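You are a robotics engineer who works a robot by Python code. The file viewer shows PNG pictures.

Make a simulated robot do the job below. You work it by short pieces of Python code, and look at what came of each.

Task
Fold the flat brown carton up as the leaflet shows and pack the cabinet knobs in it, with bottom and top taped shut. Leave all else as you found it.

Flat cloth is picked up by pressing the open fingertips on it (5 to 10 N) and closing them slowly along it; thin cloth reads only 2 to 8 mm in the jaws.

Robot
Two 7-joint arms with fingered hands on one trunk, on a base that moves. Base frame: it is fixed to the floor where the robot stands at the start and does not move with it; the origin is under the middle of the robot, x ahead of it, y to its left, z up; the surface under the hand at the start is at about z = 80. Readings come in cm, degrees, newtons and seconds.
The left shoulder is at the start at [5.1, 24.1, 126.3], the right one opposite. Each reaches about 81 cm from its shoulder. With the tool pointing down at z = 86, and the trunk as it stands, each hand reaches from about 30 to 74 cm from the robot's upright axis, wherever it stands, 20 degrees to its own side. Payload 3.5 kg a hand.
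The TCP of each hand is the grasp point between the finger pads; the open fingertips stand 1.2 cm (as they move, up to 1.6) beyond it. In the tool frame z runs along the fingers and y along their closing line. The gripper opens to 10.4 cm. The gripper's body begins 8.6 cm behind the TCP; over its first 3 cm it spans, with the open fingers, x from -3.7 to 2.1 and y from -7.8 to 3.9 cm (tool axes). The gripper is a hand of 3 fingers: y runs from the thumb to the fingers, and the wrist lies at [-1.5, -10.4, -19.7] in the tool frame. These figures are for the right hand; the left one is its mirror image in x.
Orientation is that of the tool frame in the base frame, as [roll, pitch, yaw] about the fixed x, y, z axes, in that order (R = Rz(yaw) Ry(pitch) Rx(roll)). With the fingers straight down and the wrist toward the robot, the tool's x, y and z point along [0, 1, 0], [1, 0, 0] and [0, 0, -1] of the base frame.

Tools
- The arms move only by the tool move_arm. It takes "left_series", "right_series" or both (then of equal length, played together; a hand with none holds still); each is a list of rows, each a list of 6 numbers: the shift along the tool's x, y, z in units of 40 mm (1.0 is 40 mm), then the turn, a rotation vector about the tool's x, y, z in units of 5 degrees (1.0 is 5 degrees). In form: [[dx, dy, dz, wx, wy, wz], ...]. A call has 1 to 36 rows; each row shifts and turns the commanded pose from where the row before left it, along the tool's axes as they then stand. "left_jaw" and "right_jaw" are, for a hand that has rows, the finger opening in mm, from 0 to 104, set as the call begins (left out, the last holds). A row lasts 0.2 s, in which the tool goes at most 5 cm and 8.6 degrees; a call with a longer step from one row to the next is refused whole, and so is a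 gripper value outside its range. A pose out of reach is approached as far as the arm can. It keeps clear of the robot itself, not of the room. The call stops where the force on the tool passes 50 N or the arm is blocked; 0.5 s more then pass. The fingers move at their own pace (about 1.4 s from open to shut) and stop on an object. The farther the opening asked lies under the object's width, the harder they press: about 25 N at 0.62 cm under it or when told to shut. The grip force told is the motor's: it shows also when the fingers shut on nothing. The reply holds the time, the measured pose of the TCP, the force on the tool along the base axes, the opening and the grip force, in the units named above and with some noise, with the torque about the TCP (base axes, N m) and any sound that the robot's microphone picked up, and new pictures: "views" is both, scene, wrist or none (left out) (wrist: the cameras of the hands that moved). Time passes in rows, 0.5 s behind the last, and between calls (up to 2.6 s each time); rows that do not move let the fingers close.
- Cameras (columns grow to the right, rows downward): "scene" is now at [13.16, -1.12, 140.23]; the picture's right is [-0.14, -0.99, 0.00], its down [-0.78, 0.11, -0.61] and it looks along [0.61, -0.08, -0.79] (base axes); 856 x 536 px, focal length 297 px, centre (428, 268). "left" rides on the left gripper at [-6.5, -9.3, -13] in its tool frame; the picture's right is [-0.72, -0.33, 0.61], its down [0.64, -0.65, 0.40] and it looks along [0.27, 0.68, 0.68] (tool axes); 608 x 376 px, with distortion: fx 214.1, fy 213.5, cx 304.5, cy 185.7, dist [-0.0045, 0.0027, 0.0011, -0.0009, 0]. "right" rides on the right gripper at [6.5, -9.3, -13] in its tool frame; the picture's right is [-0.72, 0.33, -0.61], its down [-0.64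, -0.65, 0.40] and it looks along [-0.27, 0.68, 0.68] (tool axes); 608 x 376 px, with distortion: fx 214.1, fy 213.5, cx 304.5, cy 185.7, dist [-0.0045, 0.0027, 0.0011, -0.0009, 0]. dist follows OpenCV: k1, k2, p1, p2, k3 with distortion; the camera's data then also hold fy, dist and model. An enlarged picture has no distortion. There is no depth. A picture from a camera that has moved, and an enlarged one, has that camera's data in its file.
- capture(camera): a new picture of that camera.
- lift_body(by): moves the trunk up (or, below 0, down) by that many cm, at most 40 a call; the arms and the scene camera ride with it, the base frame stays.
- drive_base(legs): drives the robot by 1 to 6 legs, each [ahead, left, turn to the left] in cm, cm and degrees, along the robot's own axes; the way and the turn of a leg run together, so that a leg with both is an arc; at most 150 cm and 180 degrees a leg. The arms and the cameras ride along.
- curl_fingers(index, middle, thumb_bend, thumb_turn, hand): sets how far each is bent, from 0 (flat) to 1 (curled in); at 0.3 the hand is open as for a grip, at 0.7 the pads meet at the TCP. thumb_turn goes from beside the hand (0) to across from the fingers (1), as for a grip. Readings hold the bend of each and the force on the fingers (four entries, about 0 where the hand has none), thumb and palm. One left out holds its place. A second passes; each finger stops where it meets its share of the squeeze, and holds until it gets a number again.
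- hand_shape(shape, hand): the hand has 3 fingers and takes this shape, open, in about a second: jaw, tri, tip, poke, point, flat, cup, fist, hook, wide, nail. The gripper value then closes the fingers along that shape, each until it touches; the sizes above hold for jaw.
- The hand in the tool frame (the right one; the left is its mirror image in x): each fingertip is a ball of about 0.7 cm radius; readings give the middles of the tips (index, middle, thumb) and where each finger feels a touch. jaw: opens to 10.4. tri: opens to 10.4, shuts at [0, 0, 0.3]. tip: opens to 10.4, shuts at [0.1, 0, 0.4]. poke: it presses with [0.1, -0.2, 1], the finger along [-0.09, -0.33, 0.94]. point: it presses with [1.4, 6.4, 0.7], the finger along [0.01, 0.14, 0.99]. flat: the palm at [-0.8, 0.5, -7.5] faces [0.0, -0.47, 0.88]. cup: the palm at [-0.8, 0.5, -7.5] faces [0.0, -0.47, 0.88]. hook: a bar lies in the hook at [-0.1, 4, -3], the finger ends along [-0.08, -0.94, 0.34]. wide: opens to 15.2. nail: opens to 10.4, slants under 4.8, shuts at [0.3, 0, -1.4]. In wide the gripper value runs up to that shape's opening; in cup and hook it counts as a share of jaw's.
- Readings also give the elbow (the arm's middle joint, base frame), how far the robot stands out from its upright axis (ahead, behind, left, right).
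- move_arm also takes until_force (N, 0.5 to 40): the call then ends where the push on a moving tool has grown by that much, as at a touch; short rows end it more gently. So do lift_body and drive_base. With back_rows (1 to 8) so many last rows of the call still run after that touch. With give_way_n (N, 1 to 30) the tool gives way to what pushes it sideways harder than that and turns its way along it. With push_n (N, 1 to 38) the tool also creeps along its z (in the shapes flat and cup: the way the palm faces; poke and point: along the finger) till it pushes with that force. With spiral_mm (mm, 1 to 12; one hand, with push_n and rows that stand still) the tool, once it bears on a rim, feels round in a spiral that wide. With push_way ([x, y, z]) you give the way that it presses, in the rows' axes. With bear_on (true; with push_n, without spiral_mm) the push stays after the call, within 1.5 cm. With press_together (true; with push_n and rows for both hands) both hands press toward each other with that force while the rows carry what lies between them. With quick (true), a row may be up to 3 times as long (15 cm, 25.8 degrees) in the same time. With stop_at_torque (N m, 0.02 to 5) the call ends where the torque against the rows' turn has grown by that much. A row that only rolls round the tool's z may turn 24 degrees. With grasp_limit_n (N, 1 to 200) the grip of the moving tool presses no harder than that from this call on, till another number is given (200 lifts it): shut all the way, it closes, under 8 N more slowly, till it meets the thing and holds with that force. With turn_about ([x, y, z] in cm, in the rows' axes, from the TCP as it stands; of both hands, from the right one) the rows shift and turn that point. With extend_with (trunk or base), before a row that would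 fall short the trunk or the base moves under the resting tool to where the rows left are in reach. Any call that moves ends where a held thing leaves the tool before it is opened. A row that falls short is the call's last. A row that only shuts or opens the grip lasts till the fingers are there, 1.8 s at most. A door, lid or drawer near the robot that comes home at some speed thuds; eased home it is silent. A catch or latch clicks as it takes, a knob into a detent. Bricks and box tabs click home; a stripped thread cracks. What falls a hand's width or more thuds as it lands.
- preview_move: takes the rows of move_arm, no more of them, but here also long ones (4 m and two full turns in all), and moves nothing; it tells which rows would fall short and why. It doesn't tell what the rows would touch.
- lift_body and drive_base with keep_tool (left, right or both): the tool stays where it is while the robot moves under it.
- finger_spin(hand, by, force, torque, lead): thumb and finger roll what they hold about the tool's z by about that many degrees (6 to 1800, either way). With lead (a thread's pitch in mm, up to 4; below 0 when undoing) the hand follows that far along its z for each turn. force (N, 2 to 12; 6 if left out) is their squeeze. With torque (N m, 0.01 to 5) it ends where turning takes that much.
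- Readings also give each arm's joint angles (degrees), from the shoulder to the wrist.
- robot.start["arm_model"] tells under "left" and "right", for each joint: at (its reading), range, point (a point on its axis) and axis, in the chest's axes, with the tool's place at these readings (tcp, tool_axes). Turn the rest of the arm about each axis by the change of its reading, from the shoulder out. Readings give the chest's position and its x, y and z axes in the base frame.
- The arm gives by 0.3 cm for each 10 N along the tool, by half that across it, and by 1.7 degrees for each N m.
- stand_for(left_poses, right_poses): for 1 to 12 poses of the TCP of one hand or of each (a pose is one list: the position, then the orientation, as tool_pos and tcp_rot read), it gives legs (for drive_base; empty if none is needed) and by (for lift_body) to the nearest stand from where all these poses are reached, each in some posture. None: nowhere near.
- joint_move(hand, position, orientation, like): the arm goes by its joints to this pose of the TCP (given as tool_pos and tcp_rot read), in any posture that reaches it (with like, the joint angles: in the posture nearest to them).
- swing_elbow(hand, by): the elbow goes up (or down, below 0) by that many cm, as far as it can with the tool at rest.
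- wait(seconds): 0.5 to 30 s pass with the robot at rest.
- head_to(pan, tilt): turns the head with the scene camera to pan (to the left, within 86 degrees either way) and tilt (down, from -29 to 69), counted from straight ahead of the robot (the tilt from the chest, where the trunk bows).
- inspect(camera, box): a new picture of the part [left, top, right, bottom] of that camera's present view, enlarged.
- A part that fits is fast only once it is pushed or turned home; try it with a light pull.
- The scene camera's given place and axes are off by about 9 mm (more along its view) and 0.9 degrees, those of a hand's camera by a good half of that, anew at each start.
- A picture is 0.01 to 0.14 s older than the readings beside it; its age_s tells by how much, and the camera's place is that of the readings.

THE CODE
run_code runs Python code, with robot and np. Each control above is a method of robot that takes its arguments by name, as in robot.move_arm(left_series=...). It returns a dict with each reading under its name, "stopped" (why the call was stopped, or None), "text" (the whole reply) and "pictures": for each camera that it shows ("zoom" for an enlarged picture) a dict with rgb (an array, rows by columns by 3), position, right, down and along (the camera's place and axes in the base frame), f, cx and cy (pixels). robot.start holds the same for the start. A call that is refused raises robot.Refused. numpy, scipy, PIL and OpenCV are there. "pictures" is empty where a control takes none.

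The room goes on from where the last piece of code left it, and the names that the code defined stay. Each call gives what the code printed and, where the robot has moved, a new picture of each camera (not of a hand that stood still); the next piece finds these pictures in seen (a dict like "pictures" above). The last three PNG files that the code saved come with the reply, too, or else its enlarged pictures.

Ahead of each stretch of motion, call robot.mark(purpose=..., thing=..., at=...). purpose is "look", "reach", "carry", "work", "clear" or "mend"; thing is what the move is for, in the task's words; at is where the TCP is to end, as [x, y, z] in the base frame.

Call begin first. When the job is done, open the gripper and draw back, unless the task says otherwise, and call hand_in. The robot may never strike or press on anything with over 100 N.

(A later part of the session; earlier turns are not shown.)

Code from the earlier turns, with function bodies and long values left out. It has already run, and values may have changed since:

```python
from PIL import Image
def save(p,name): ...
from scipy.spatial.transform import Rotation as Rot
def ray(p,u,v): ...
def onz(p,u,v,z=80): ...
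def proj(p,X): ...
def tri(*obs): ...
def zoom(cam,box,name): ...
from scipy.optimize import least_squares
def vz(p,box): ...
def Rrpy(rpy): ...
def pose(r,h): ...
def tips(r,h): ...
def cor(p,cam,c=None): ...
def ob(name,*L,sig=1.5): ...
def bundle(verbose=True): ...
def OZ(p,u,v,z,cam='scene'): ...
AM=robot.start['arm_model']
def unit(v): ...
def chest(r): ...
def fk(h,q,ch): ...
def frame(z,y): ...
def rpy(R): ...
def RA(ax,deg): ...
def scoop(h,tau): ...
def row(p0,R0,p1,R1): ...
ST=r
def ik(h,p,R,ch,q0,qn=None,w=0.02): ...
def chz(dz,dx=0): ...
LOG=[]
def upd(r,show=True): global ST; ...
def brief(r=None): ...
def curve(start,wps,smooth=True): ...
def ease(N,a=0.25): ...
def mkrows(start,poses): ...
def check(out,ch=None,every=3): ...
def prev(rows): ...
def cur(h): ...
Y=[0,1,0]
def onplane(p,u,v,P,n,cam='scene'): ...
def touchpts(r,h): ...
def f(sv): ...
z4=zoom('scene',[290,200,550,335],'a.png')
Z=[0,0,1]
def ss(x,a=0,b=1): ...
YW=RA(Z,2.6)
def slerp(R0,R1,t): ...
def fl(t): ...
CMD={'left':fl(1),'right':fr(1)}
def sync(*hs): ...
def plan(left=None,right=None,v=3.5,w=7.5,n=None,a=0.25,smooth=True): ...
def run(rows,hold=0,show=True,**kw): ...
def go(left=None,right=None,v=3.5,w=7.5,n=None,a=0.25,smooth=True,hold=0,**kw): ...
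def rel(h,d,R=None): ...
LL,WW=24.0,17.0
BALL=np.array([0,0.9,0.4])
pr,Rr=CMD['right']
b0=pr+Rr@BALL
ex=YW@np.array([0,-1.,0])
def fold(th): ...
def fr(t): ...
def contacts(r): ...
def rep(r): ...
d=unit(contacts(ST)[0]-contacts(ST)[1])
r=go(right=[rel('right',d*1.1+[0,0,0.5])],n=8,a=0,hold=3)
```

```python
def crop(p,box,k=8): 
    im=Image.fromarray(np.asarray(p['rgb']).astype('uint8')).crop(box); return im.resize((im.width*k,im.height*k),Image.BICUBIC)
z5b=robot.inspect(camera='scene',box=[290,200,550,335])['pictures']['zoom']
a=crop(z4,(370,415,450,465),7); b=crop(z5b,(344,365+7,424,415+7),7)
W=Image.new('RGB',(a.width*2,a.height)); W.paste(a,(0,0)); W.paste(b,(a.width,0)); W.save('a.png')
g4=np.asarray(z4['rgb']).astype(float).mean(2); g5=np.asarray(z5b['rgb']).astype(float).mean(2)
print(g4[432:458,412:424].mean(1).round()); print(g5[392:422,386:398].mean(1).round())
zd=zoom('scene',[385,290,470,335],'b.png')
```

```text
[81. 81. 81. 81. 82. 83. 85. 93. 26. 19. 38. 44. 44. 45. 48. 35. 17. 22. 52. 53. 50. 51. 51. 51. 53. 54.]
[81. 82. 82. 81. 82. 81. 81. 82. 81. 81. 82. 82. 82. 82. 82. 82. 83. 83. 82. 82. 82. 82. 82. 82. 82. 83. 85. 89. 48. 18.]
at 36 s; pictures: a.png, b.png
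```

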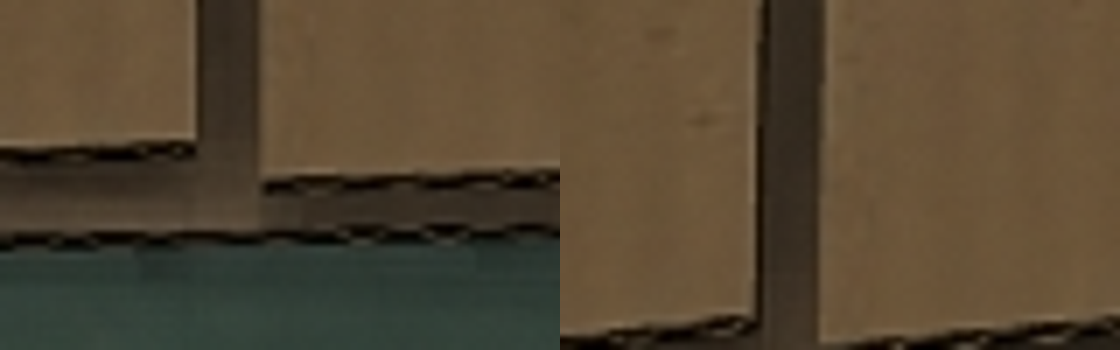

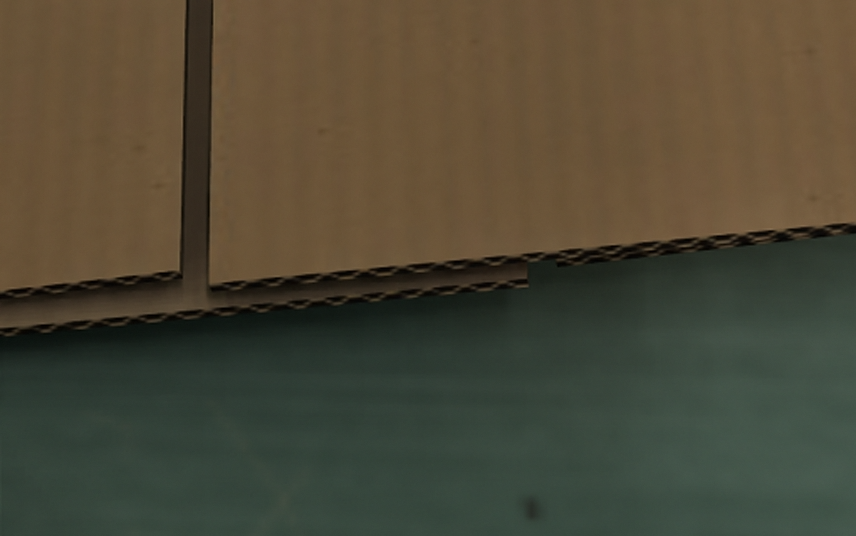

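```python
p1,R1=CMD['right']; print(p1)
R2=YW@scoop('right',40)
robot.mark(purpose='mend',thing='flat brown carton',at=[60.2,-20.2,81.9])
r=go(right=[(p1+[0.02,-1.55,-1.2],slerp(R1,R2,.25)),(np.array([60.2,-19.95,82.4]),slerp(R1,R2,.9)),(np.array([60.2,-20.5,81.95]),R2)],n=9,a=0.2)
rep(r)
z6=zoom('scene',[290,200,550,335],'a.png')
```

```text
[ 60.1  -17.84  87.44]
t 37.8 stopped: None
  L [58.23, 21.0, 81.7] [-150.2, -0.1, -177.6] F [-0.2, 0.0, 0.2] M [0.01, -0.03, 0.03] gap 0.4 grip 0.1 ff [0.0, 0.7, 0.2, 0.0, 0.0, 0.0] 
     q [53.4, 11.1, -28.5, 57.2, 20.9, -99.3, 108.4] elb [29.77, 28.37, 103.23]
  R [60.22, -20.5, 81.84] [-139.8, 0.5, 2.2] F [0.4, 0.0, 0.0] M [-0.02, -0.02, -0.01] gap 0.43 grip 0.1 ff [0.4, 1.9, 0.0, 0.1, 0.3, 0.1] 
     q [58.5, 10.2, -23.9, 44.1, 28.0, -91.9, 96.6] elb [31.43, -28.18, 105.67]
  chest [4.28, 0.08, 122.0] [0.9932, 0.0, -0.1163] out [68.6, 24.0, 35.4, 34.7] base [0.05, -0.19, -0.1]
  >> left_touch: [-, [1.46, 0.31, 0.93], -]
  >> right_touch: [[0.64, 0.37, 0.81], [-1.36, 0.48, 0.98], [0.01, -0.48, 0.91]]
  >> right joints allow a turn about the tool's z of: [10.0, -120.0]
balls [58.   21.49 80.98] [ 60.01 -20.87  81.07] dist 42.41 contacts [56.78 20.75 80.74] [ 59.84 -20.26  80.89] 41.12
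[[-0.65, 0.94, 0.45], [1.07, 0.65, 0.31], [0.01, -1.03, 0.29]] [[0.65, 0.75, 0.43], [-1.09, 0.8, 0.29], [0.04, -1.01, 0.32]]
at 38 s; pictures: scene, right, left, a.png
```

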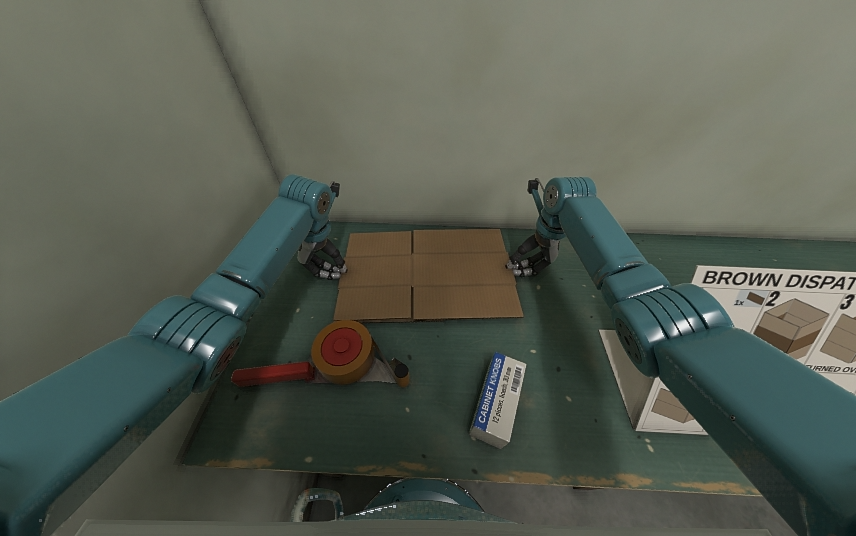

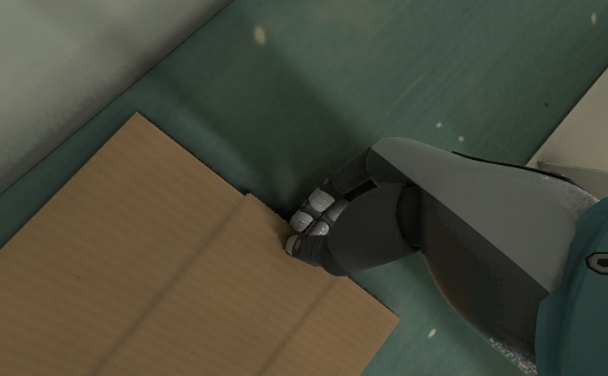

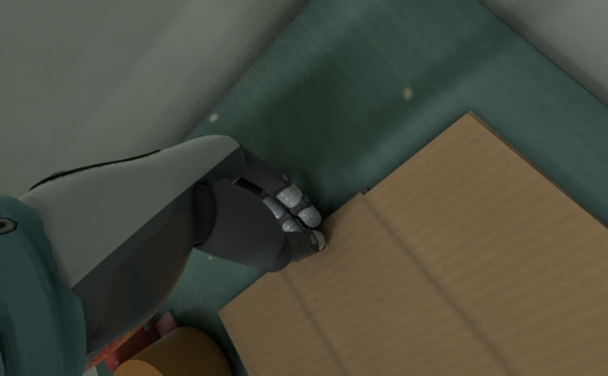

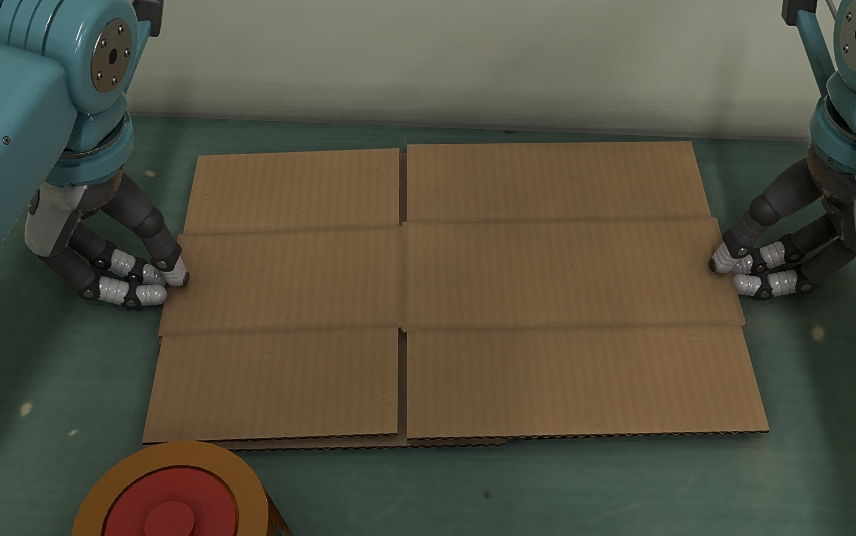

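```python
for n,(u,v,z) in dict(Be1=(407,438,81.05),Be2=(769,431,81.05),Bh1=(406,331,81.05),Bh2=(745,324,81.05),Ae=(397,434,81.0),Dslot=(505,445,80.3),Lnear=(160,336,80.6),Lfar=(178,235,80.6)).items(): print(n,OZ(z6,u,v,z))
DOWN=frame([0,0,-1],[1,0,0])
sync()
YW=RA(Z,2.2)
Rf=YW@RA(Y,-3.5)@DOWN   # pitched so that the thumb is lower
print(Rf@np.array([0,5.5,.42]),Rf@np.array([0,-5.6,.23]))
FT=np.array([-0.25,5.55,0.45])
fpos=np.array([56.2,-12.5,83.3])
Rw=[rel('right',[0,-0.6,3.0]),(np.array([55.5,-17,88]),slerp(CMD['right'][1],Rf,.55)),(fpos-Rf@FT+[0,0,1.5],slerp(CMD['right'][1],Rf,.95)),(fpos-Rf@FT,Rf)]
RLp=RA(Z,-15)@DOWN
Lw=[rel('left',[0,0.8,3.0]),(np.array([48,16,91]),slerp(CMD['left'][1],RLp,.5)),(np.array([35.5,6.5,90.5]),RLp)]
rows,out=plan(Lw,Rw,a=0.15); print(len(rows['left'])); check(out,every=4); prev(rows)
```

```text
Be1 [45.86  2.94 81.05]
Be2 [ 46.85 -20.66  81.05]
Bh1 [54.33  3.37 81.05]
Bh2 [ 55.46 -20.6   81.05]
Ae [46.17  3.6  81.  ]
Dslot [45.9  -3.44 80.3 ]
Lnear [53.85 20.61 80.6 ]
Lfar [63.24 21.14 80.6 ]
[ 5.51  0.21 -0.08] [-5.57 -0.21 -0.57]
18
left 3 [56.74 21.01 87.84] [  52.   17.  -31.   77.   23. -108.   99.] err 0.0 0.0 elb [ 28.81  31.51 102.91] wr [ 53.78  21.05 110.01]
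left 7 [50.05 17.26 90.82] [  45.   24.  -39.  105.   25. -111.   88.] err 0.0 0.0 elb [ 25.69  34.87 101.14] wr [ 44.26  17.24 112.43]
left 11 [43.82 13.11 90.98] [  42.   29.  -49.  124.   23. -107.   77.] err 0.0 0.0 elb [ 23.63  36.98 100.52] wr [ 35.67  14.35 111.78]
left 15 [37.3   8.   90.68] [  42.   30.  -63.  136.   16. -102.   65.] err 0.0 0.0 elb [ 23.11  36.99 100.11] wr [ 27.77  11.46 110.62]
left 17 [35.5  6.5 90.5] [  42.   29.  -67.  138.   14. -101.   62.] err 0.0 0.0 elb [23.19 36.54 99.92] wr [ 25.81  10.65 110.23]
right 3 [ 59.72 -20.68  86.34] [ 56.  14. -27.  61.  28. -99.  91.] err 0.0 0.0 elb [ 30.46 -30.14 104.62] wr [ 57.52 -24.07 108.34]
right 7 [ 57.03 -18.35  87.83] [ 51.  19. -35.  82.  26. -99.  80.] err 0.0 0.0 elb [ 28.06 -32.33 102.46] wr [ 52.05 -19.8  109.59]
right 11 [ 53.72 -15.37  87.65] [ 46.  24. -44.  99.  21. -94.  70.] err 0.0 0.0 elb [ 25.74 -34.48 101.09] wr [ 45.6  -16.2  108.47]
right 15 [ 50.64 -12.47  85.09] [ 42.  29. -55. 108.  13. -82.  61.] err 0.0 0.0 elb [ 23.44 -36.44 100.15] wr [ 39.66 -14.05 104.51]
right 17 [ 50.63 -12.46  83.41] [ 41.  30. -57. 107.  11. -76.  58.] err 0.0 0.0 elb [ 22.8  -37.06 100.02] wr [ 39.06 -14.41 102.46]
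every row is in reach
left fingertips at the last pose, as now bent (base frame): [[36.2, 5.5, 90.0], [36.4, 7.3, 90.1], [34.6, 6.7, 90.1]]
right fingertips at the last pose, as now bent (base frame): [[51.4, -11.8, 82.9], [51.5, -13.5, 83.0], [49.6, -12.5, 82.9]]
at 38 s; pictures: scene
```

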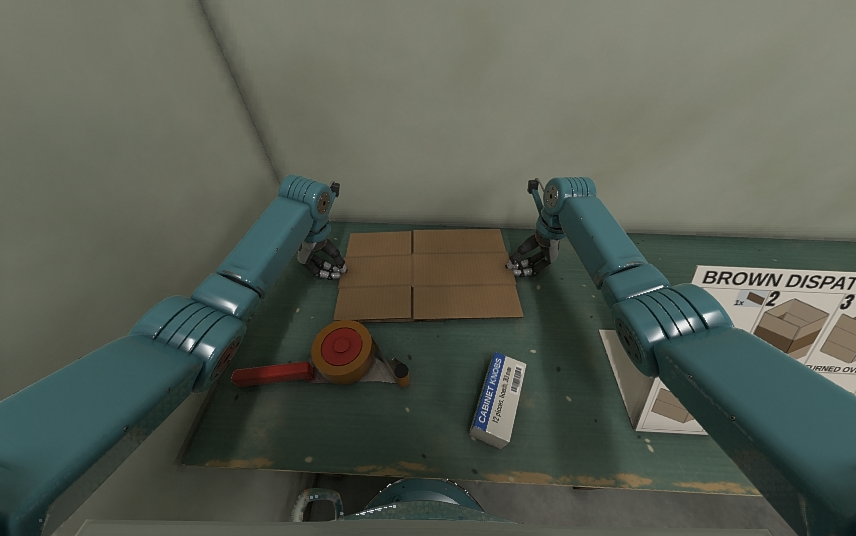

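```python
def swivel(h,pts):
    Sh,E,W=pts[1],pts[3],pts[5]; a=unit(W-Sh); d=unit(np.array([0,0,-1.])+a*a[2]); o=np.cross(a,d); 
    if (o[1]>0)!=(h=='left'): o=-o
    e=E-Sh; return np.degrees(np.arctan2(e@o,e@d))
for h in ('left','right'):
    print(h)
    for r in [robot.start]+LOG:
        q=r[h+'_joint angles']; _,_,pts,_=fk(h,q,chest(r)); print(r['time'],np.array(q),'psi',round(swivel(h,pts),1),'elb',np.array(r[h+'_elbow']),'wr',pts[5])
```

```text
left
0.0 [  26.5   -4.3  -27.5  127.3  -11.9 -115.    20.6] psi 6.3 elb [18.43 20.41 99.69] wr [ 32.41  10.66 121.49]
5.2 [  26.5   -4.3  -27.5  127.3  -11.9 -115.    20.6] psi 6.3 elb [18.43 20.41 99.69] wr [ 32.41  10.66 121.49]
9.0 [ 52.5  -6.4 -38.4  56.8  21.2 -81.5 124.8] psi 24.9 elb [ 28.47  18.77 107.64] wr [ 51.79   3.66 109.68]
10.1 [ 45.6 -18.  -14.8  61.7  -2.6 -86.3 110.9] psi -4.3 elb [ 26.14  14.03 101.13] wr [ 51.8    3.57 105.24]
12.1 [ 50.1 -17.9 -19.5  50.4  -2.3 -84.  116. ] psi 1.2 elb [ 27.49  13.74 102.75] wr [ 52.74   1.53 103.35]
15.4 [ 40.7   2.9  -7.5  70.7   8.  -91.2  96.1] psi 7.2 elb [25.57 25.33 98.04] wr [ 52.92  22.52 102.42]
18.3 [ 53.   12.2 -20.3  53.7  23.9 -95.6  98.9] psi 24.3 elb [ 29.58  29.33 102.82] wr [ 57.34  26.42 103.34]
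21.2 [ 52.9  12.2 -20.3  53.8  23.9 -95.6  98.9] psi 24.3 elb [ 29.58  29.33 102.82] wr [ 57.31  26.39 103.3 ]
23.9 [ 51.6  13.3 -23.8  58.3  26.8 -97.3 105. ] psi 27.5 elb [ 29.05  29.89 102.67] wr [ 56.47  25.02 103.75]
25.9 [ 52.1  13.1 -23.8  57.4  26.7 -97.1 104.7] psi 27.4 elb [ 29.23  29.84 102.88] wr [ 56.7   25.02 103.78]
27.2 [ 53.4  11.  -28.5  57.2  20.9 -99.4 108.6] psi 29.4 elb [ 29.75  28.53 102.99] wr [ 56.77  21.5  103.94]
29.8 [ 53.4  11.1 -28.5  57.3  20.9 -99.4 108.4] psi 29.4 elb [ 29.56  28.46 102.86] wr [ 56.76  21.57 103.98]
33.1 [ 53.4  11.3 -28.5  57.   20.7 -99.3 108.2] psi 29.6 elb [ 29.49  28.61 103.36] wr [ 56.65  21.97 104.06]
35.5 [ 53.5  11.7 -28.5  57.4  20.4 -99.6 108.1] psi 29.9 elb [ 29.42  28.93 103.12] wr [ 56.89  22.18 104.14]
37.8 [ 53.4  11.1 -28.5  57.2  20.9 -99.3 108.4] psi 29.4 elb [ 29.77  28.37 103.23] wr [ 56.86  21.74 103.97]
right
0.0 [  4.9  17.8  -6.2 132.6  10.3 -93.3  16.4] psi 20.2 elb [  7.82 -32.9   97.19] wr [ 30.13 -25.46 112.71]
5.2 [  4.9  17.8  -6.2 132.6  10.3 -93.3  16.4] psi 20.2 elb [  7.82 -32.9   97.19] wr [ 30.13 -25.46 112.71]
9.0 [  57.1   12.6  -12.4   57.6   26.7 -107.3   96. ] psi 17.8 elb [ 30.31 -30.03 110.31] wr [ 57.37 -29.09 116.37]
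10.1 [  55.6    7.2   -1.3   62.8   14.7 -111.9   90.7] psi 5.8 elb [ 30.88 -27.72 104.14] wr [ 57.42 -29.14 111.94]
12.1 [  55.7    7.2   -1.4   62.7   14.7 -111.9   90.7] psi 5.9 elb [ 30.87 -27.7  104.25] wr [ 57.5  -29.1  111.94]
15.4 [  55.7    7.2   -1.4   62.7   14.7 -111.9   90.7] psi 5.9 elb [ 30.87 -27.7  104.25] wr [ 57.49 -29.11 111.94]
18.3 [ 58.7  15.  -26.8  42.8   0.  -92.7  95.6] psi 31.9 elb [ 31.04 -30.69 105.54] wr [ 58.79 -29.06 102.77]
21.2 [ 57.2   2.  -13.4  51.   12.8 -99.9  99.3] psi 12.0 elb [ 31.3  -24.44 104.31] wr [ 58.87 -20.53 106.77]
23.9 [ 56.7   6.2 -12.4  45.9  13.8 -94.6  91.7] psi 14.2 elb [ 31.   -26.67 104.7 ] wr [ 58.9  -25.24 104.1 ]
25.9 [ 56.5   6.1 -12.   45.9  14.  -94.6  91.6] psi 13.8 elb [ 31.   -26.84 104.55] wr [ 58.87 -25.3  103.93]
27.2 [ 56.4   5.5 -12.1  45.8  13.8 -94.3  92.1] psi 13.5 elb [ 30.86 -26.35 104.43] wr [ 58.86 -24.73 103.77]
29.8 [ 56.5   4.8 -12.3  45.7  13.5 -94.4  92.7] psi 13.1 elb [ 30.92 -26.15 104.37] wr [ 58.89 -24.04 103.8 ]
33.1 [  58.1    8.1   -4.8   47.7   26.6 -100.    88.8] psi 9.1 elb [ 31.71 -27.99 105.3 ] wr [ 59.1  -29.36 107.05]
35.5 [ 58.8  12.2 -16.3  49.2  37.7 -98.2  94.5] psi 21.0 elb [ 31.35 -29.84 105.9 ] wr [ 59.27 -28.63 107.35]
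37.8 [ 58.5  10.2 -23.9  44.1  28.  -91.9  96.6] psi 26.2 elb [ 31.43 -28.18 105.67] wr [ 59.15 -25.16 103.65]
at 38 s; pictures: none, as the robot has not moved
```

```python
def ikpsi(h,p,R,psi,ch=None,q0=None):
    ch=ch or chest(ST); q0=np.array(ST[h+'_joint angles'] if q0 is None else q0,float); rg=np.array(AM[h]['range'])
    def res(q):
        a,B,pts,_=fk(h,q,ch)
        return np.concatenate([(a-p),Rot.from_matrix(B@R.T).as_rotvec(degrees=True)*0.5,[(swivel(h,pts)-psi)*0.02],(q-q0)*1e-4])
    so=least_squares(res,np.clip(q0,rg[:,0]+.01,rg[:,1]-.01),bounds=(rg[:,0],rg[:,1]))
    a,B,pts,ax=fk(h,so.x,ch)
    return so.x,np.linalg.norm(a-p),np.degrees(np.linalg.norm(Rot.from_matrix(B@R.T).as_rotvec())),pts
def check(out,psis=(10,32),ch=None,every=4):
    for h,ps in out.items():
        for psi in psis:
            q=None
            for i,(p,R) in enumerate(ps):
                if i%every==every-1 or i==len(ps)-1:
                    q,e,ea,pts=ikpsi(h,np.array(p,float),R,psi,ch,q)
                    print(h[0],i,'psi',round(swivel(h,pts)),np.round(p,1),np.round(q).astype(int),'ERR %.1f %.1f'%(e,ea) if e>.15 or ea>.5 else '','elb',np.round(pts[3],1),'wr',np.round(pts[5],1))
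check(out)
```

```text
l 3 psi 10 [56.7 21.  87.8] [  47    4  -11   77   -1 -111   83]  elb [ 27.8  25.5 100.5] wr [ 53.8  21.1 110. ]
l 7 psi 2 [50.  17.3 90.8] [  33   -3  -10  105  -12 -115   53]  elb [22.1 21.9 96. ] wr [ 44.3  17.2 112.4]
l 11 psi 10 [43.8 13.1 91. ] [  23    4  -23  124   -5 -112   42]  elb [17.2 24.9 93.5] wr [ 35.7  14.4 111.8]
l 15 psi 10 [37.3  8.  90.7] [  14    6  -35  136   -6 -106   26]  elb [12.3 25.7 92.1] wr [ 27.8  11.5 110.6]
l 17 psi 10 [35.5  6.5 90.5] [  12    7  -39  138   -7 -104   23]  elb [11.3 26.1 92. ] wr [ 25.8  10.7 110.2]
l 3 psi 32 [56.7 21.  87.8] [  51   16  -29   77   21 -109   98]  elb [ 28.7  31.  102.6] wr [ 53.8  21.  110. ]
l 7 psi 32 [50.  17.3 90.8] [  41   18  -31  105   17 -114   81]  elb [24.7 32.2 99.2] wr [ 44.3  17.2 112.4]
l 11 psi 32 [43.8 13.1 91. ] [  32   20  -37  124   12 -111   63]  elb [20.9 32.7 96.7] wr [ 35.7  14.4 111.8]
l 15 psi 32 [37.3  8.  90.7] [  27   21  -48  136    6 -106   48]  elb [18.2 32.9 95.3] wr [ 27.8  11.5 110.6]
l 17 psi 32 [35.5  6.5 90.5] [  27   21  -53  138    5 -104   45]  elb [17.8 32.8 95.1] wr [ 25.8  10.7 110.2]
r 3 psi 10 [ 59.7 -20.7  86.3] [  53    5   -9   61    9 -102   81]  elb [ 30.1 -26.1 103.2] wr [ 57.5 -24.1 108.3]
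r 7 psi 10 [ 57.  -18.3  87.8] [  43    3  -12   82    2 -103   62]  elb [ 26.6 -25.1  99.3] wr [ 52.  -19.8 109.6]
r 11 psi 10 [ 53.7 -15.4  87.6] [ 33   2 -17  99  -3 -98  44]  elb [ 22.  -24.4  95.9] wr [ 45.6 -16.2 108.5]
r 15 psi 10 [ 50.6 -12.5  85.1] [ 21   4 -22 108  -6 -85  26]  elb [ 16.4 -24.9  93.3] wr [ 39.7 -14.1 104.5]
r 17 psi 10 [ 50.6 -12.5  83.4] [ 19   5 -22 107  -6 -78  21]  elb [ 15.1 -25.3  92.8] wr [ 39.1 -14.4 102.5]
r 3 psi 32 [ 59.7 -20.7  86.3] [ 57  15 -29  61  29 -99  92]  elb [ 30.5 -30.4 104.8] wr [ 57.5 -24.1 108.3]
r 7 psi 32 [ 57.  -18.3  87.8] [  48   16  -30   82   21 -100   77]  elb [ 27.7 -31.  101.5] wr [ 52.  -19.8 109.6]
r 11 psi 32 [ 53.7 -15.4  87.6] [ 40  17 -33  99  13 -97  61]  elb [ 24.2 -31.2  98.5] wr [ 45.6 -16.2 108.5]
r 15 psi 32 [ 50.6 -12.5  85.1] [ 30  19 -38 108   5 -85  45]  elb [ 19.9 -31.9  95.9] wr [ 39.7 -14.1 104.5]
r 17 psi 32 [ 50.6 -12.5  83.4] [ 27  19 -38 107   3 -79  40]  elb [ 18.7 -32.2  95.4] wr [ 39.1 -14.4 102.5]
at 38 s; pictures: none, as the robot has not moved
```

```python
def jpath(h,q1,n=6):
    q0=np.array(ST[h+'_joint angles'])
    for t in np.linspace(0,1,n+1)[1:]:
        a,B,pts,_=fk(h,q0+(q1-q0)*t,chest(ST)); print('  ',h[0],round(t,2),'tcp',np.round(a,1),'elb',np.round(pts[3],1),'wr',np.round(pts[5],1))
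def jmove(h,p,R,psi=5,q0=None,dry=False,show=True):
    q,e,ea,pts=ikpsi(h,np.array(p,float),R,psi,None,q0)
    print(h,'like',np.round(q),'err',round(e,2),round(ea,2),'psi',round(swivel(h,pts)))
    if dry: jpath(h,q); return q
    assert e<.3 and ea<1
    r=robot.joint_move(hand=h,position=[float(x) for x in p],orientation=[float(x) for x in rpy(R)],like=[float(x) for x in q])
    upd(r,show); sync(h); return r
robot.mark(purpose='clear',thing='flat brown carton',at=list(CMD['right'][0]+[-1,0,6]))
r=go(left=[rel('left',[0,0.6,2]),rel('left',[-1.5,0,5.5])],right=[rel('right',[0,-0.5,2.2]),rel('right',[-1.5,0.5,6.5],RA(Z,8))],n=5,a=0.1,right_jaw=97)
jmove('right',fpos-Rf@FT+[0,0,1.0],Rf,8,dry=True)
jmove('left',[35.5,6.5,90.5],RLp,8,dry=True)
```

```text
t 39.5 stopped: None
  L [56.66, 20.97, 87.27] [-150.2, -0.1, -177.5] F [-0.3, 0.8, 0.2] M [-0.02, 0.01, 0.0] gap 0.5 grip 0.0 ff [0.1, 0.0, 0.0, 0.1, 0.0, 0.1] 
     q [52.6, 13.5, -26.3, 70.7, 22.2, -111.2, 110.5] elb [29.09, 29.71, 103.34]
  R [58.74, -20.0, 88.16] [-140.2, 0.2, 10.4] F [0.4, 0.5, 0.7] M [0.02, 0.02, 0.0] gap 9.44 grip 0.1 ff [0.0, 0.1, 0.1, 0.1, 0.0, 0.0] 
     q [58.5, 14.1, -25.6, 59.3, 32.3, -104.3, 94.6] elb [31.15, -30.4, 105.62]
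  chest [4.14, -0.03, 122.1] [0.9933, 0.0, -0.1158] out [67.2, 24.0, 36.8, 37.0] base [0.05, -0.19, -0.1]
  >> left joints allow a turn about the tool's z of: [180.0, -40.0]
  >> right joints allow a turn about the tool's z of: [20.0, -130.0]
right like [ 19.   3. -21. 108.  -6. -80.  19.] err 0.0 0.0 psi 8
   r 0.17 tcp [ 57.6 -17.9  86. ] elb [ 29.1 -29.3 102.8] wr [ 55.6 -22.  107.9]
   r 0.33 tcp [ 56.3 -15.9  84.3] elb [ 26.8 -28.3 100.2] wr [ 52.8 -19.6 106.1]
   r 0.5 tcp [ 54.9 -14.2  83.3] elb [ 24.3 -27.4  97.9] wr [ 49.6 -17.6 104.8]
   r 0.67 tcp [ 53.5 -13.   83. ] elb [ 21.5 -26.5  95.9] wr [ 46.2 -16.1 103.9]
   r 0.83 tcp [ 52.  -12.4  83.3] elb [ 18.4 -25.5  94.2] wr [ 42.6 -15.  103.5]
   r 1.0 tcp [ 50.6 -12.5  84.4] elb [ 15.2 -24.6  93. ] wr [ 39.1 -14.4 103.5]
left like [  11.    6.  -38.  137.   -8. -103.   21.] err 0.0 0.0 psi 8
   l 0.17 tcp [53.9 17.6 85.9] elb [ 26.8  29.1 100.3] wr [ 51.3  18.  108.1]
   l 0.33 tcp [50.5 14.3 85.2] elb [24.1 28.3 97.8] wr [ 46.7  14.8 107.2]
   l 0.5 tcp [46.7 11.3 85.2] elb [21.  27.6 95.7] wr [ 41.7  12.4 107. ]
   l 0.67 tcp [42.9  9.  86.1] elb [17.7 26.9 94. ] wr [ 36.4  10.9 107.5]
   l 0.83 tcp [39.   7.3 87.9] elb [14.2 26.1 92.7] wr [ 31.   10.3 108.6]
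   l 1.0 tcp [35.5  6.5 90.5] elb [10.6 25.4 91.9] wr [ 25.8  10.7 110.2]
at 39 s; pictures: scene, right, left
```

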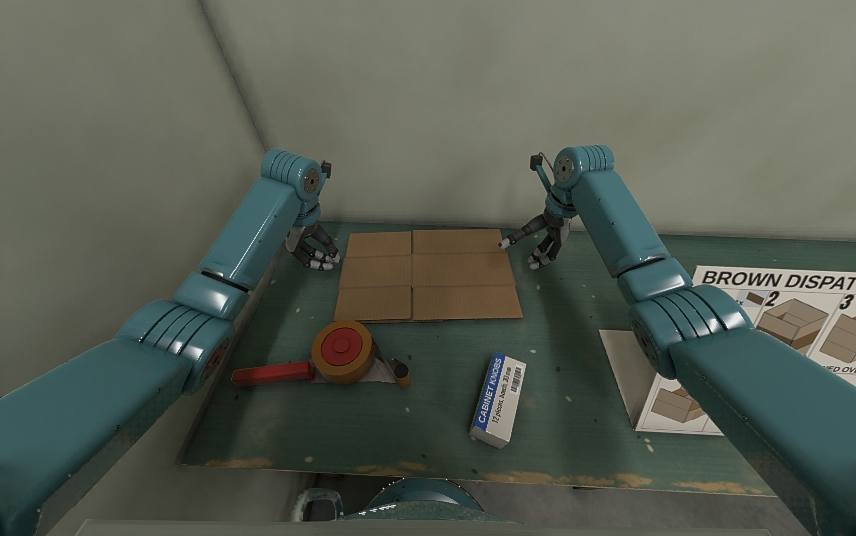

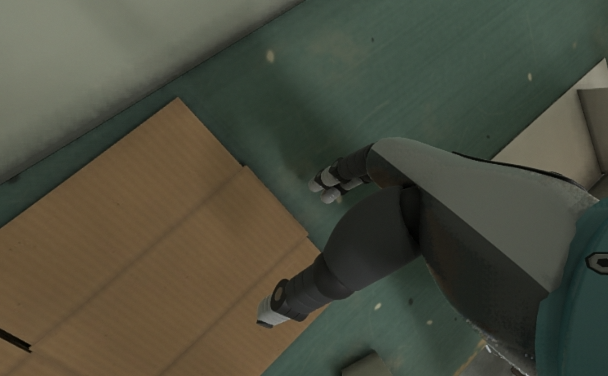

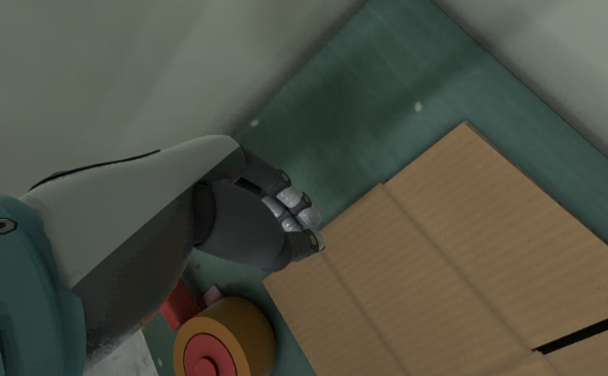

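```python
def jpath(h,q1,n=6):
    q0=np.array(ST[h+'_joint angles']); T=np.array(ST[h+'_fingertips'])
    for t in np.linspace(0,1,n+1)[1:]:
        a,B,pts,_=fk(h,q0+(q1-q0)*t,chest(ST)); print('  ',h[0],round(t,2),'tcp',np.round(a,1),'tipz',np.round((T@B.T+a)[:,2].min(),1),'elb',np.round(pts[3],1),'wr',np.round(pts[5],1))
pR=fpos-Rf@FT+[0,0,6.0]
q=jmove('right',pR,Rf,8,dry=True)
q=jmove('left',[35.5,6.5,93],RLp,8,dry=True)
robot.mark(purpose='reach',thing='long flap of the carton',at=list(pR))
r=jmove('right',pR,Rf,8,show=False)
robot.mark(purpose='reach',thing='lower layer of the carton',at=[35.5,6.5,93])
r=jmove('left',[35.5,6.5,93],RLp,8,show=False)
r=upd(robot.hand_shape(shape='flat',hand='left'))
print(r['left_fingertips'],r['right_fingertips']); print(tips(r,'left'),tips(r,'right'))
```

```text
right like [ 23.   2. -21. 113.  -5. -89.  18.] err 0.0 0.0 psi 8
   r 0.17 tcp [ 57.6 -17.6  87. ] tipz 83.3 elb [ 29.3 -29.2 103.1] wr [ 55.7 -21.8 108.9]
   r 0.33 tcp [ 56.3 -15.4  86.3] tipz 83.0 elb [ 27.4 -28.2 100.7] wr [ 52.8 -19.2 108.1]
   r 0.5 tcp [ 54.9 -13.7  86.2] tipz 83.6 elb [ 25.2 -27.2  98.5] wr [ 49.7 -17.1 107.7]
   r 0.67 tcp [ 53.5 -12.6  86.7] tipz 84.8 elb [ 22.8 -26.1  96.6] wr [ 46.3 -15.6 107.6]
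   r 0.83 tcp [ 52.1 -12.1  87.8] tipz 86.8 elb [ 20.1 -25.1  95. ] wr [ 42.7 -14.8 107.9]
   r 1.0 tcp [ 50.6 -12.5  89.4] tipz 88.8 elb [ 17.3 -24.1  93.7] wr [ 39.1 -14.4 108.5]
left like [  14.    4.  -38.  140.   -7. -109.   20.] err 0.0 0.0 psi 8
   l 0.17 tcp [53.9 17.2 86.5] tipz 85.7 elb [ 27.1  28.9 100.5] wr [ 51.3  17.7 108.7]
   l 0.33 tcp [50.5 13.8 86.4] tipz 85.6 elb [24.6 28.  98.2] wr [ 46.8  14.4 108.5]
   l 0.5 tcp [46.8 10.8 87. ] tipz 86.2 elb [21.8 27.  96.1] wr [ 41.7  11.9 108.7]
   l 0.67 tcp [42.9  8.5 88.3] tipz 87.6 elb [18.9 26.1 94.5] wr [ 36.4  10.4 109.6]
   l 0.83 tcp [39.1  7.  90.3] tipz 89.8 elb [15.7 25.1 93.1] wr [ 31.  10. 111.]
   l 1.0 tcp [35.5  6.5 93. ] tipz 92.5 elb [12.4 24.2 92.2] wr [ 25.8  10.7 112.7]
right like [ 23.   2. -21. 113.  -5. -89.  18.] err 0.0 0.0 psi 8
left like [  14.    4.  -38.  140.   -7. -109.   20.] err 0.0 0.0 psi 8
t 44.9 stopped: None
  L [35.48, 6.48, 93.05] [180.0, 0.0, 75.0] F [-0.5, 0.1, -0.1] M [0.02, 0.03, -0.01] gap 9.6 grip 0.1 ff [0.1, 0.0, 0.0, 0.0, 0.0, 0.1] 
     q [22.4, 12.7, -44.5, 139.9, 0.8, -110.3, 33.5] elb [16.03, 28.5, 93.62]
  R [50.64, -12.41, 89.3] [176.5, -0.1, 92.0] F [-0.1, 0.5, -0.5] M [-0.01, 0.0, 0.01] gap 9.46 grip 0.1 ff [0.0, 0.0, 0.0, 0.0, 0.0, 0.0] 
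     q [25.2, 6.7, -24.5, 113.2, -2.0, -89.8, 23.6] elb [18.14, -26.03, 93.89]
  chest [4.14, 0.01, 122.07] [0.9932, 0.0, -0.1161] out [58.0, 24.0, 36.3, 32.5] base [0.05, -0.19, -0.1]
[[-1.21, 9.4, -2.25], [1.07, 10.01, -1.32], [-4.42, 5.43, -4.53]] [[0.56, 5.5, 0.39], [-1.12, 5.64, 0.45], [-0.02, -5.73, 0.22]]
[[44.25  2.88 95.3 ]
 [45.43  4.92 94.37]
 [39.58  0.81 97.58]] [[ 56.13 -11.66  89.25]
 [ 56.33 -13.33  89.19]
 [ 44.94 -12.63  88.73]]
at 45 s; pictures: scene, right, left
```

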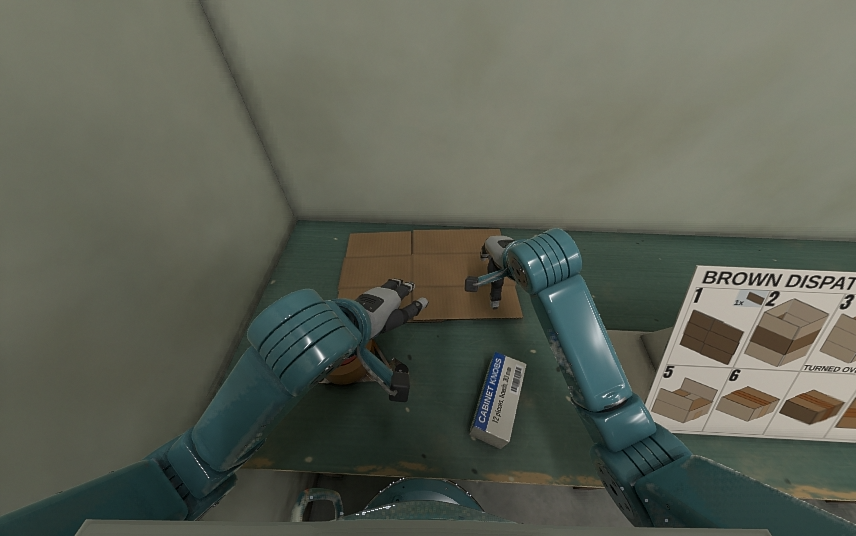

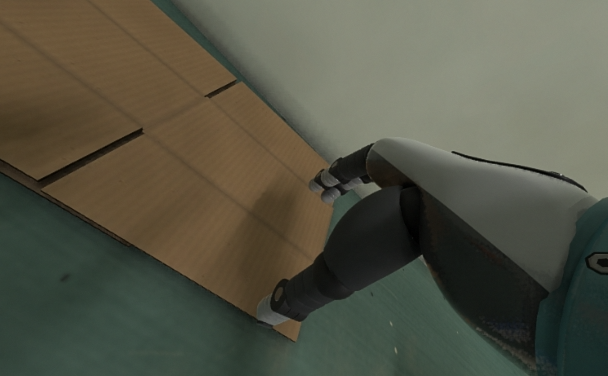

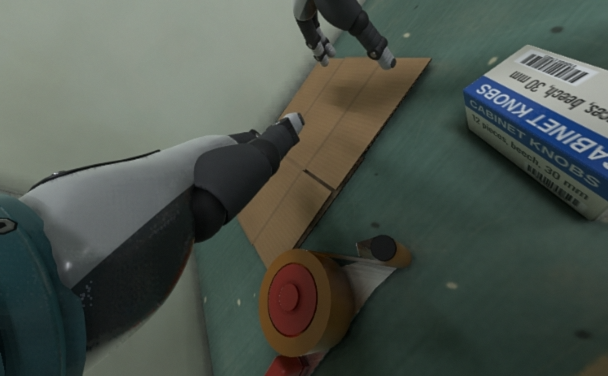

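```python
zoom('scene',[640,260,856,445],'a.png')
sync()
robot.mark(purpose='reach',thing='long flap of the carton',at=[51.0,-12.5,81.6])
r=go(right=[(np.array([51.0,-12.5,82.6]),Rf)],v=2,show=False)
r=go(right=[rel('right',[0,0,-1.8])],v=0.2,a=0,until_force=8)
print(r['left_fingertips'],r['right_fingertips']); print(tips(r,'right')); touchpts(r,'right')
zoom('scene',[390,230,540,335],'b.png'); zoom('left',[280,20,440,200],'c.png')
```

```text
t 48.5 stopped: stopped in row 9 (right hand): the force on the tool changed by as much as was asked; the commanded pose now lies on the row's line, as far along as the tool got
  L [35.43, 6.49, 93.08] [180.0, 0.0, 75.0] F [-0.7, -0.1, -0.4] M [0.0, -0.01, 0.04] gap 0.0 grip 0.0 ff [0.0, 0.0, 0.1, 0.0, 0.0, 0.1] 
     q [22.4, 12.7, -44.5, 139.8, 0.7, -110.2, 33.5] elb [16.03, 28.5, 93.62]
  R [51.07, -12.56, 81.61] [175.5, 0.2, 92.4] F [0.2, -0.8, 2.9] M [-0.02, -0.17, 0.01] gap 9.53 grip 0.0 ff [0.0, 3.1, 0.0, 0.1, 0.1, 0.1] 
     q [21.9, 12.6, -30.6, 103.6, -2.1, -74.1, 31.4] elb [16.32, -28.97, 93.66]
  chest [4.12, 0.01, 122.03] [0.9932, 0.0, -0.1161] out [58.4, 24.0, 36.3, 35.7] base [0.05, -0.19, -0.1]
  >> right_touch: [-, [-0.6, 5.76, 1.32], -]
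  >> right joints allow a turn about the tool's z of: [50.0, -160.0]
  >> stopped in row 9 (right hand): the force on the tool changed by as much as was asked; the commanded pose now lies on the row's line, as far along as the tool got
[[-1.25, 9.59, -2.45], [1.11, 10.64, -1.97], [-4.0, 5.77, -4.65]] [[0.56, 5.5, 0.39], [-1.12, 5.64, 0.45], [-0.02, -5.73, 0.22]]
[[ 56.56 -11.77  81.65]
 [ 56.77 -13.44  81.61]
 [ 45.38 -12.82  80.94]]
right touch [None, [-0.6, 5.76, 1.32], None]
   world [ 56.94 -12.92  80.75]
at 49 s; pictures: scene, right, left, a.png, b.png, c.png
```

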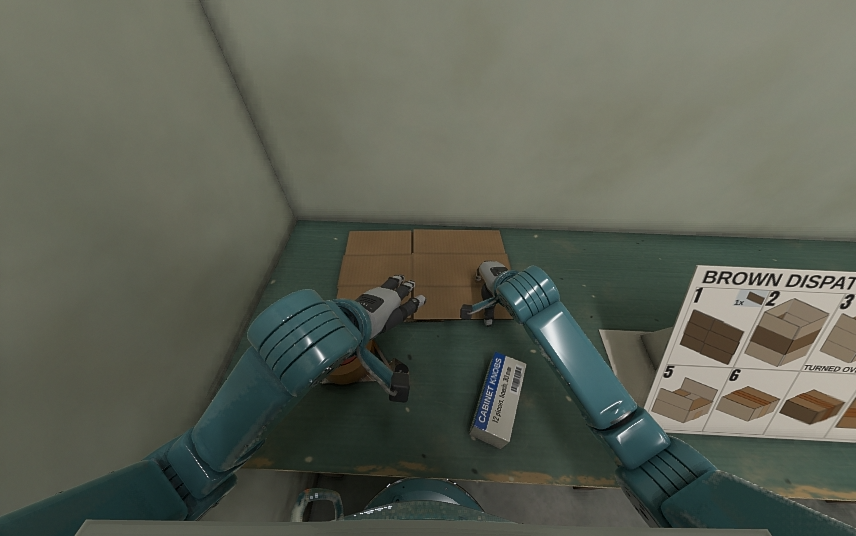

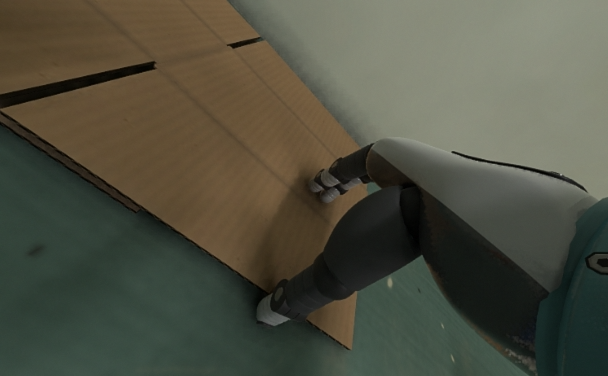

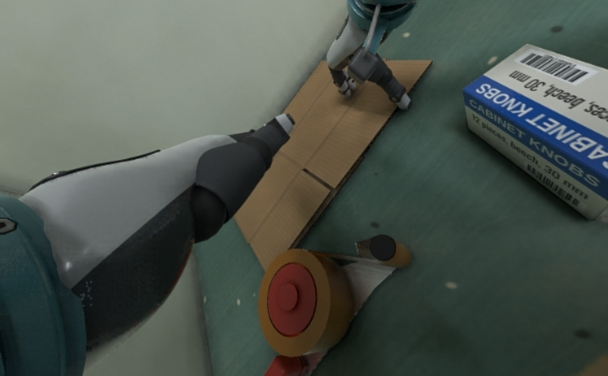

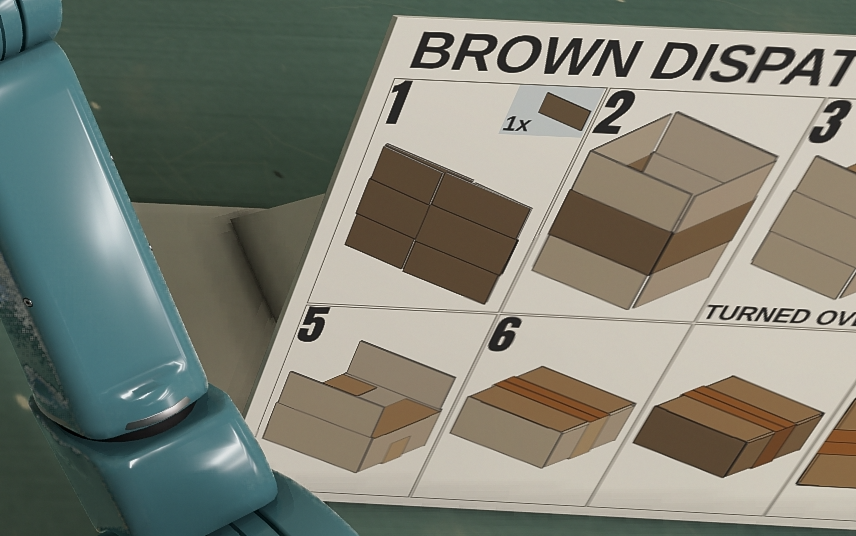

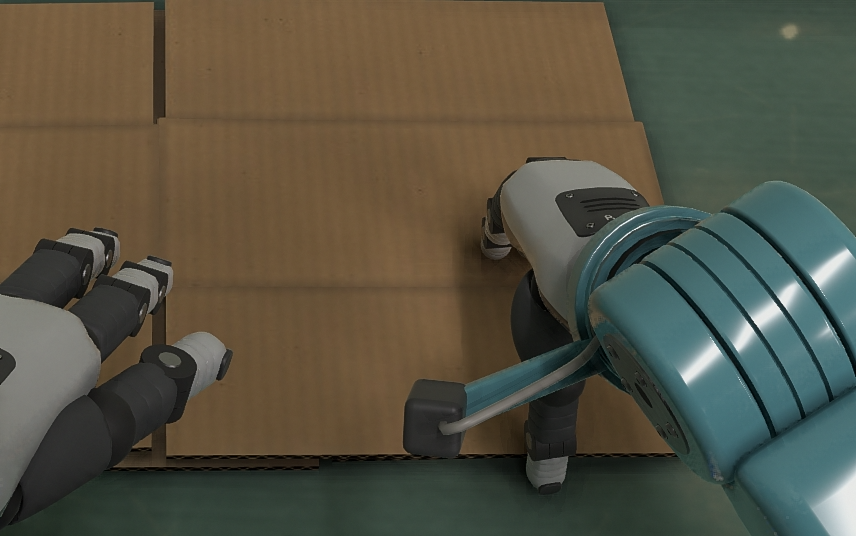

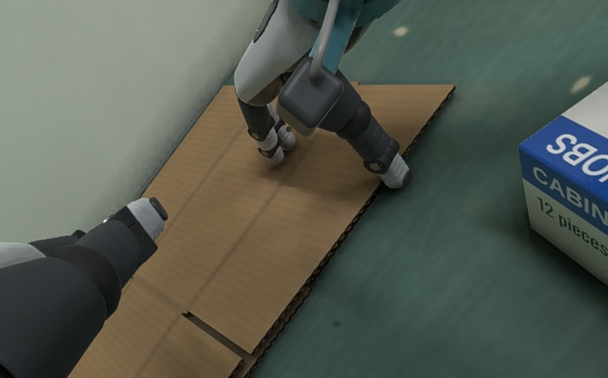

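```python
print(ST['right_bend'])
def about(h,pt_tool,Rw,d=(0,0,0)):
    p,R=CMD[h]; c=p+R@np.array(pt_tool); R2=Rw@R; return (c+np.array(d,float)-R2@np.array(pt_tool),R2)
EY=YW@np.array([0,1.,0]); FT=np.array([-0.3,5.6,0.45])
robot.mark(purpose='work',thing='long flap of the carton',at=[51.5,-12.5,85])
r=go(right=[about('right',FT,RA(EY,0.8),[0,0,-0.4])],n=2,a=0,hold=1,grasp_limit_n=10)
touchpts(r,'right'); print(tips(r,'right'))
r=upd(robot.curl_fingers(thumb_bend=ST['right_bend'][2]+0.12,hand='right'))
touchpts(r,'right'); print(tips(r,'right'),r['right_bend'])
zoom('left',[300,20,440,140],'c.png')
```

```text
[0.33, 0.32, 0.34, 0.98]
t 49.4 stopped: None
  L [35.41, 6.48, 93.08] [179.9, 0.0, 75.0] F [0.3, -0.4, 0.1] M [0.0, 0.04, -0.01] gap 0.0 grip 0.1 ff [0.0, 0.0, 0.1, 0.1, 0.0, 0.0] 
     q [22.4, 12.7, -44.5, 139.8, 0.7, -110.2, 33.5] elb [16.03, 28.5, 93.62]
  R [51.08, -12.55, 81.76] [176.2, 0.0, 92.3] F [-1.3, -0.3, 6.8] M [-0.05, -0.45, -0.05] gap 9.44 grip 0.0 ff [0.0, 6.9, 0.0, 0.0, 0.1, 0.0] 
     q [22.4, 12.2, -30.5, 103.2, -1.7, -75.0, 31.2] elb [16.61, -28.91, 93.89]
  chest [4.01, 0.05, 122.04] [0.9933, 0.0, -0.1158] out [58.5, 24.0, 36.3, 35.5] base [0.05, -0.19, -0.1]
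  >> right_touch: [-, [-0.74, 5.92, 1.12], -]
  >> right joints allow a turn about the tool's z of: [50.0, -150.0]
right touch [None, [-0.74, 5.92, 1.12], None]
   world [ 57.09 -13.05  81.03]
[[ 56.57 -11.77  81.74]
 [ 56.78 -13.44  81.68]
 [ 45.38 -12.8   81.16]]
t 50.4 stopped: None
  L [35.45, 6.46, 92.96] [179.9, 0.0, 75.0] F [-0.8, 0.5, 0.8] M [-0.02, 0.02, 0.0] gap 0.0 grip 0.0 ff [0.0, 0.0, 0.1, 0.0, 0.0, 0.0] 
     q [22.4, 12.7, -44.5, 139.8, 0.7, -110.2, 33.5] elb [16.03, 28.5, 93.62]
  R [51.05, -12.45, 81.68] [176.4, 0.1, 92.4] F [-3.1, -0.6, 7.0] M [-0.04, -0.43, -0.01] gap 9.17 grip 5.1 ff [0.2, 6.5, 0.1, 0.1, 4.3, 0.0] 
     q [22.3, 12.2, -30.6, 103.3, -1.6, -75.0, 31.2] elb [16.56, -29.05, 93.66]
  chest [3.99, 0.04, 122.04] [0.9933, 0.0, -0.1157] out [58.4, 24.0, 36.3, 35.5] base [0.05, -0.19, -0.1]
  >> left_mean force: [-0.21, 0.08, 0.06]
  >> right_mean force: [-1.82, -1.06, 6.27]
  >> right_touch: [-, [-0.77, 6.17, 1.02], [0.21, -4.5, 0.35]]
right touch [None, [-0.77, 6.17, 1.02], [0.21, -4.5, 0.35]]
   world [ 57.3  -12.96  81.05]
   world [ 46.58 -12.43  81.05]
[[ 56.54 -11.66  81.64]
 [ 57.08 -13.29  81.74]
 [ 46.04 -12.45  81.09]] [0.33, 0.3, 0.4, 0.97]
at 50 s; pictures: scene, right, c.png
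```

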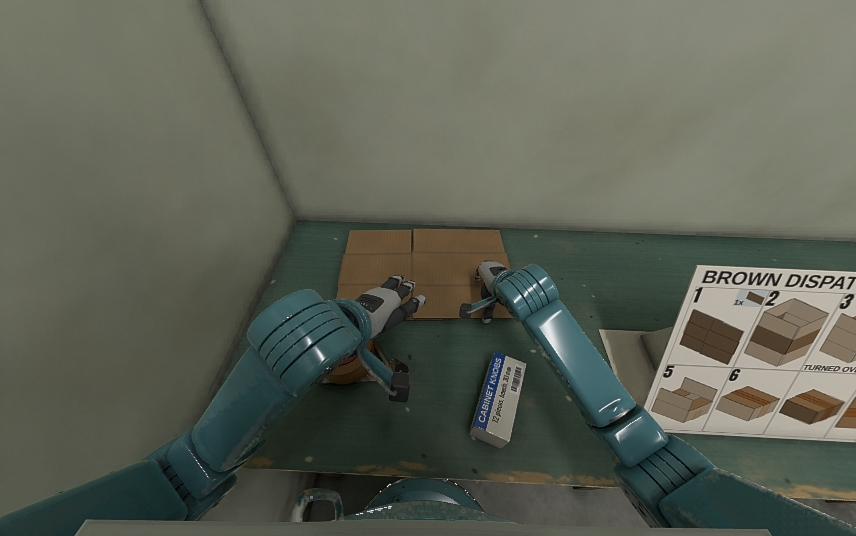

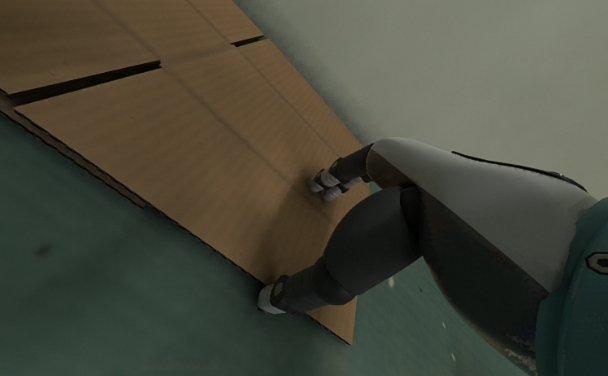

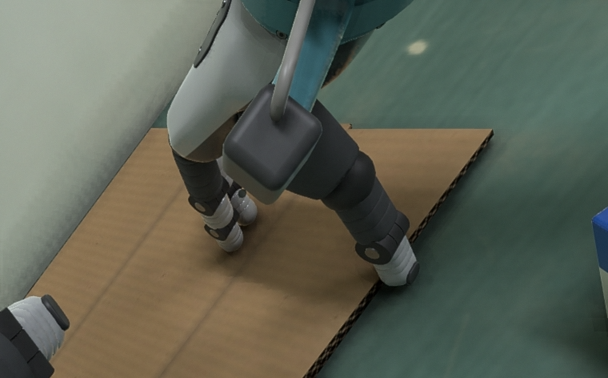

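```python
FT=np.array([-0.8,5.85,0.45]); p0,R0=CMD['right']; c0=p0+R0@FT
def fr(t):
    R=RA(EY,33*ss(t,0.1,1)**0.9)@R0; c=c0+np.array([0.3*t,0,-0.35*ss(t,0,0.25)]); return c-R@FT,R
r=go(right=fr,n=13,a=0,hold=2,grasp_limit_n=16)
touchpts(r,'right'); print(tips(r,'right'),r['right_bend'])
zoom('left',[260,0,460,200],'c.png')
```

```text
t 52.1 stopped: stopped in row 7 (right hand): the held thing left the tool; the commanded pose is now the measured one
  L [35.49, 6.47, 92.95] [180.0, 0.0, 75.0] F [-0.4, 0.4, -0.3] M [0.0, 0.0, 0.03] gap 0.0 grip 0.0 ff [0.1, 0.0, 0.1, 0.0, 0.0, 0.0] 
     q [22.3, 12.7, -44.5, 139.8, 0.7, -110.2, 33.5] elb [16.03, 28.5, 93.62]
  R [51.56, -12.49, 82.47] [-176.6, -0.1, 92.6] F [-0.7, -1.6, 3.9] M [-0.01, -0.2, -0.03] gap 8.43 grip 1.0 ff [0.0, 3.4, 0.0, 0.0, 0.1, 0.1] 
     q [29.4, 12.9, -32.3, 99.2, 6.2, -82.3, 31.3] elb [19.8, -29.4, 95.31]
  chest [4.04, 0.05, 122.06] [0.9932, 0.0, -0.116] out [59.4, 24.0, 36.3, 36.0] base [0.05, -0.19, -0.1]
  >> right_touch: [-, [-0.7, 5.84, 1.2], -]
  >> right joints allow a turn about the tool's z of: [120.0, -120.0]
  >> stopped in row 7 (right hand): the held thing left the tool; the commanded pose is now the measured one
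right touch [None, [-0.7, 5.84, 1.2], None]
   world [ 57.34 -12.93  80.92]
[[ 57.   -11.68  81.76]
 [ 57.1  -13.29  81.76]
 [ 47.03 -12.4   82.36]] [0.33, 0.33, 0.41, 0.97]
at 52 s; pictures: scene, right, c.png
```

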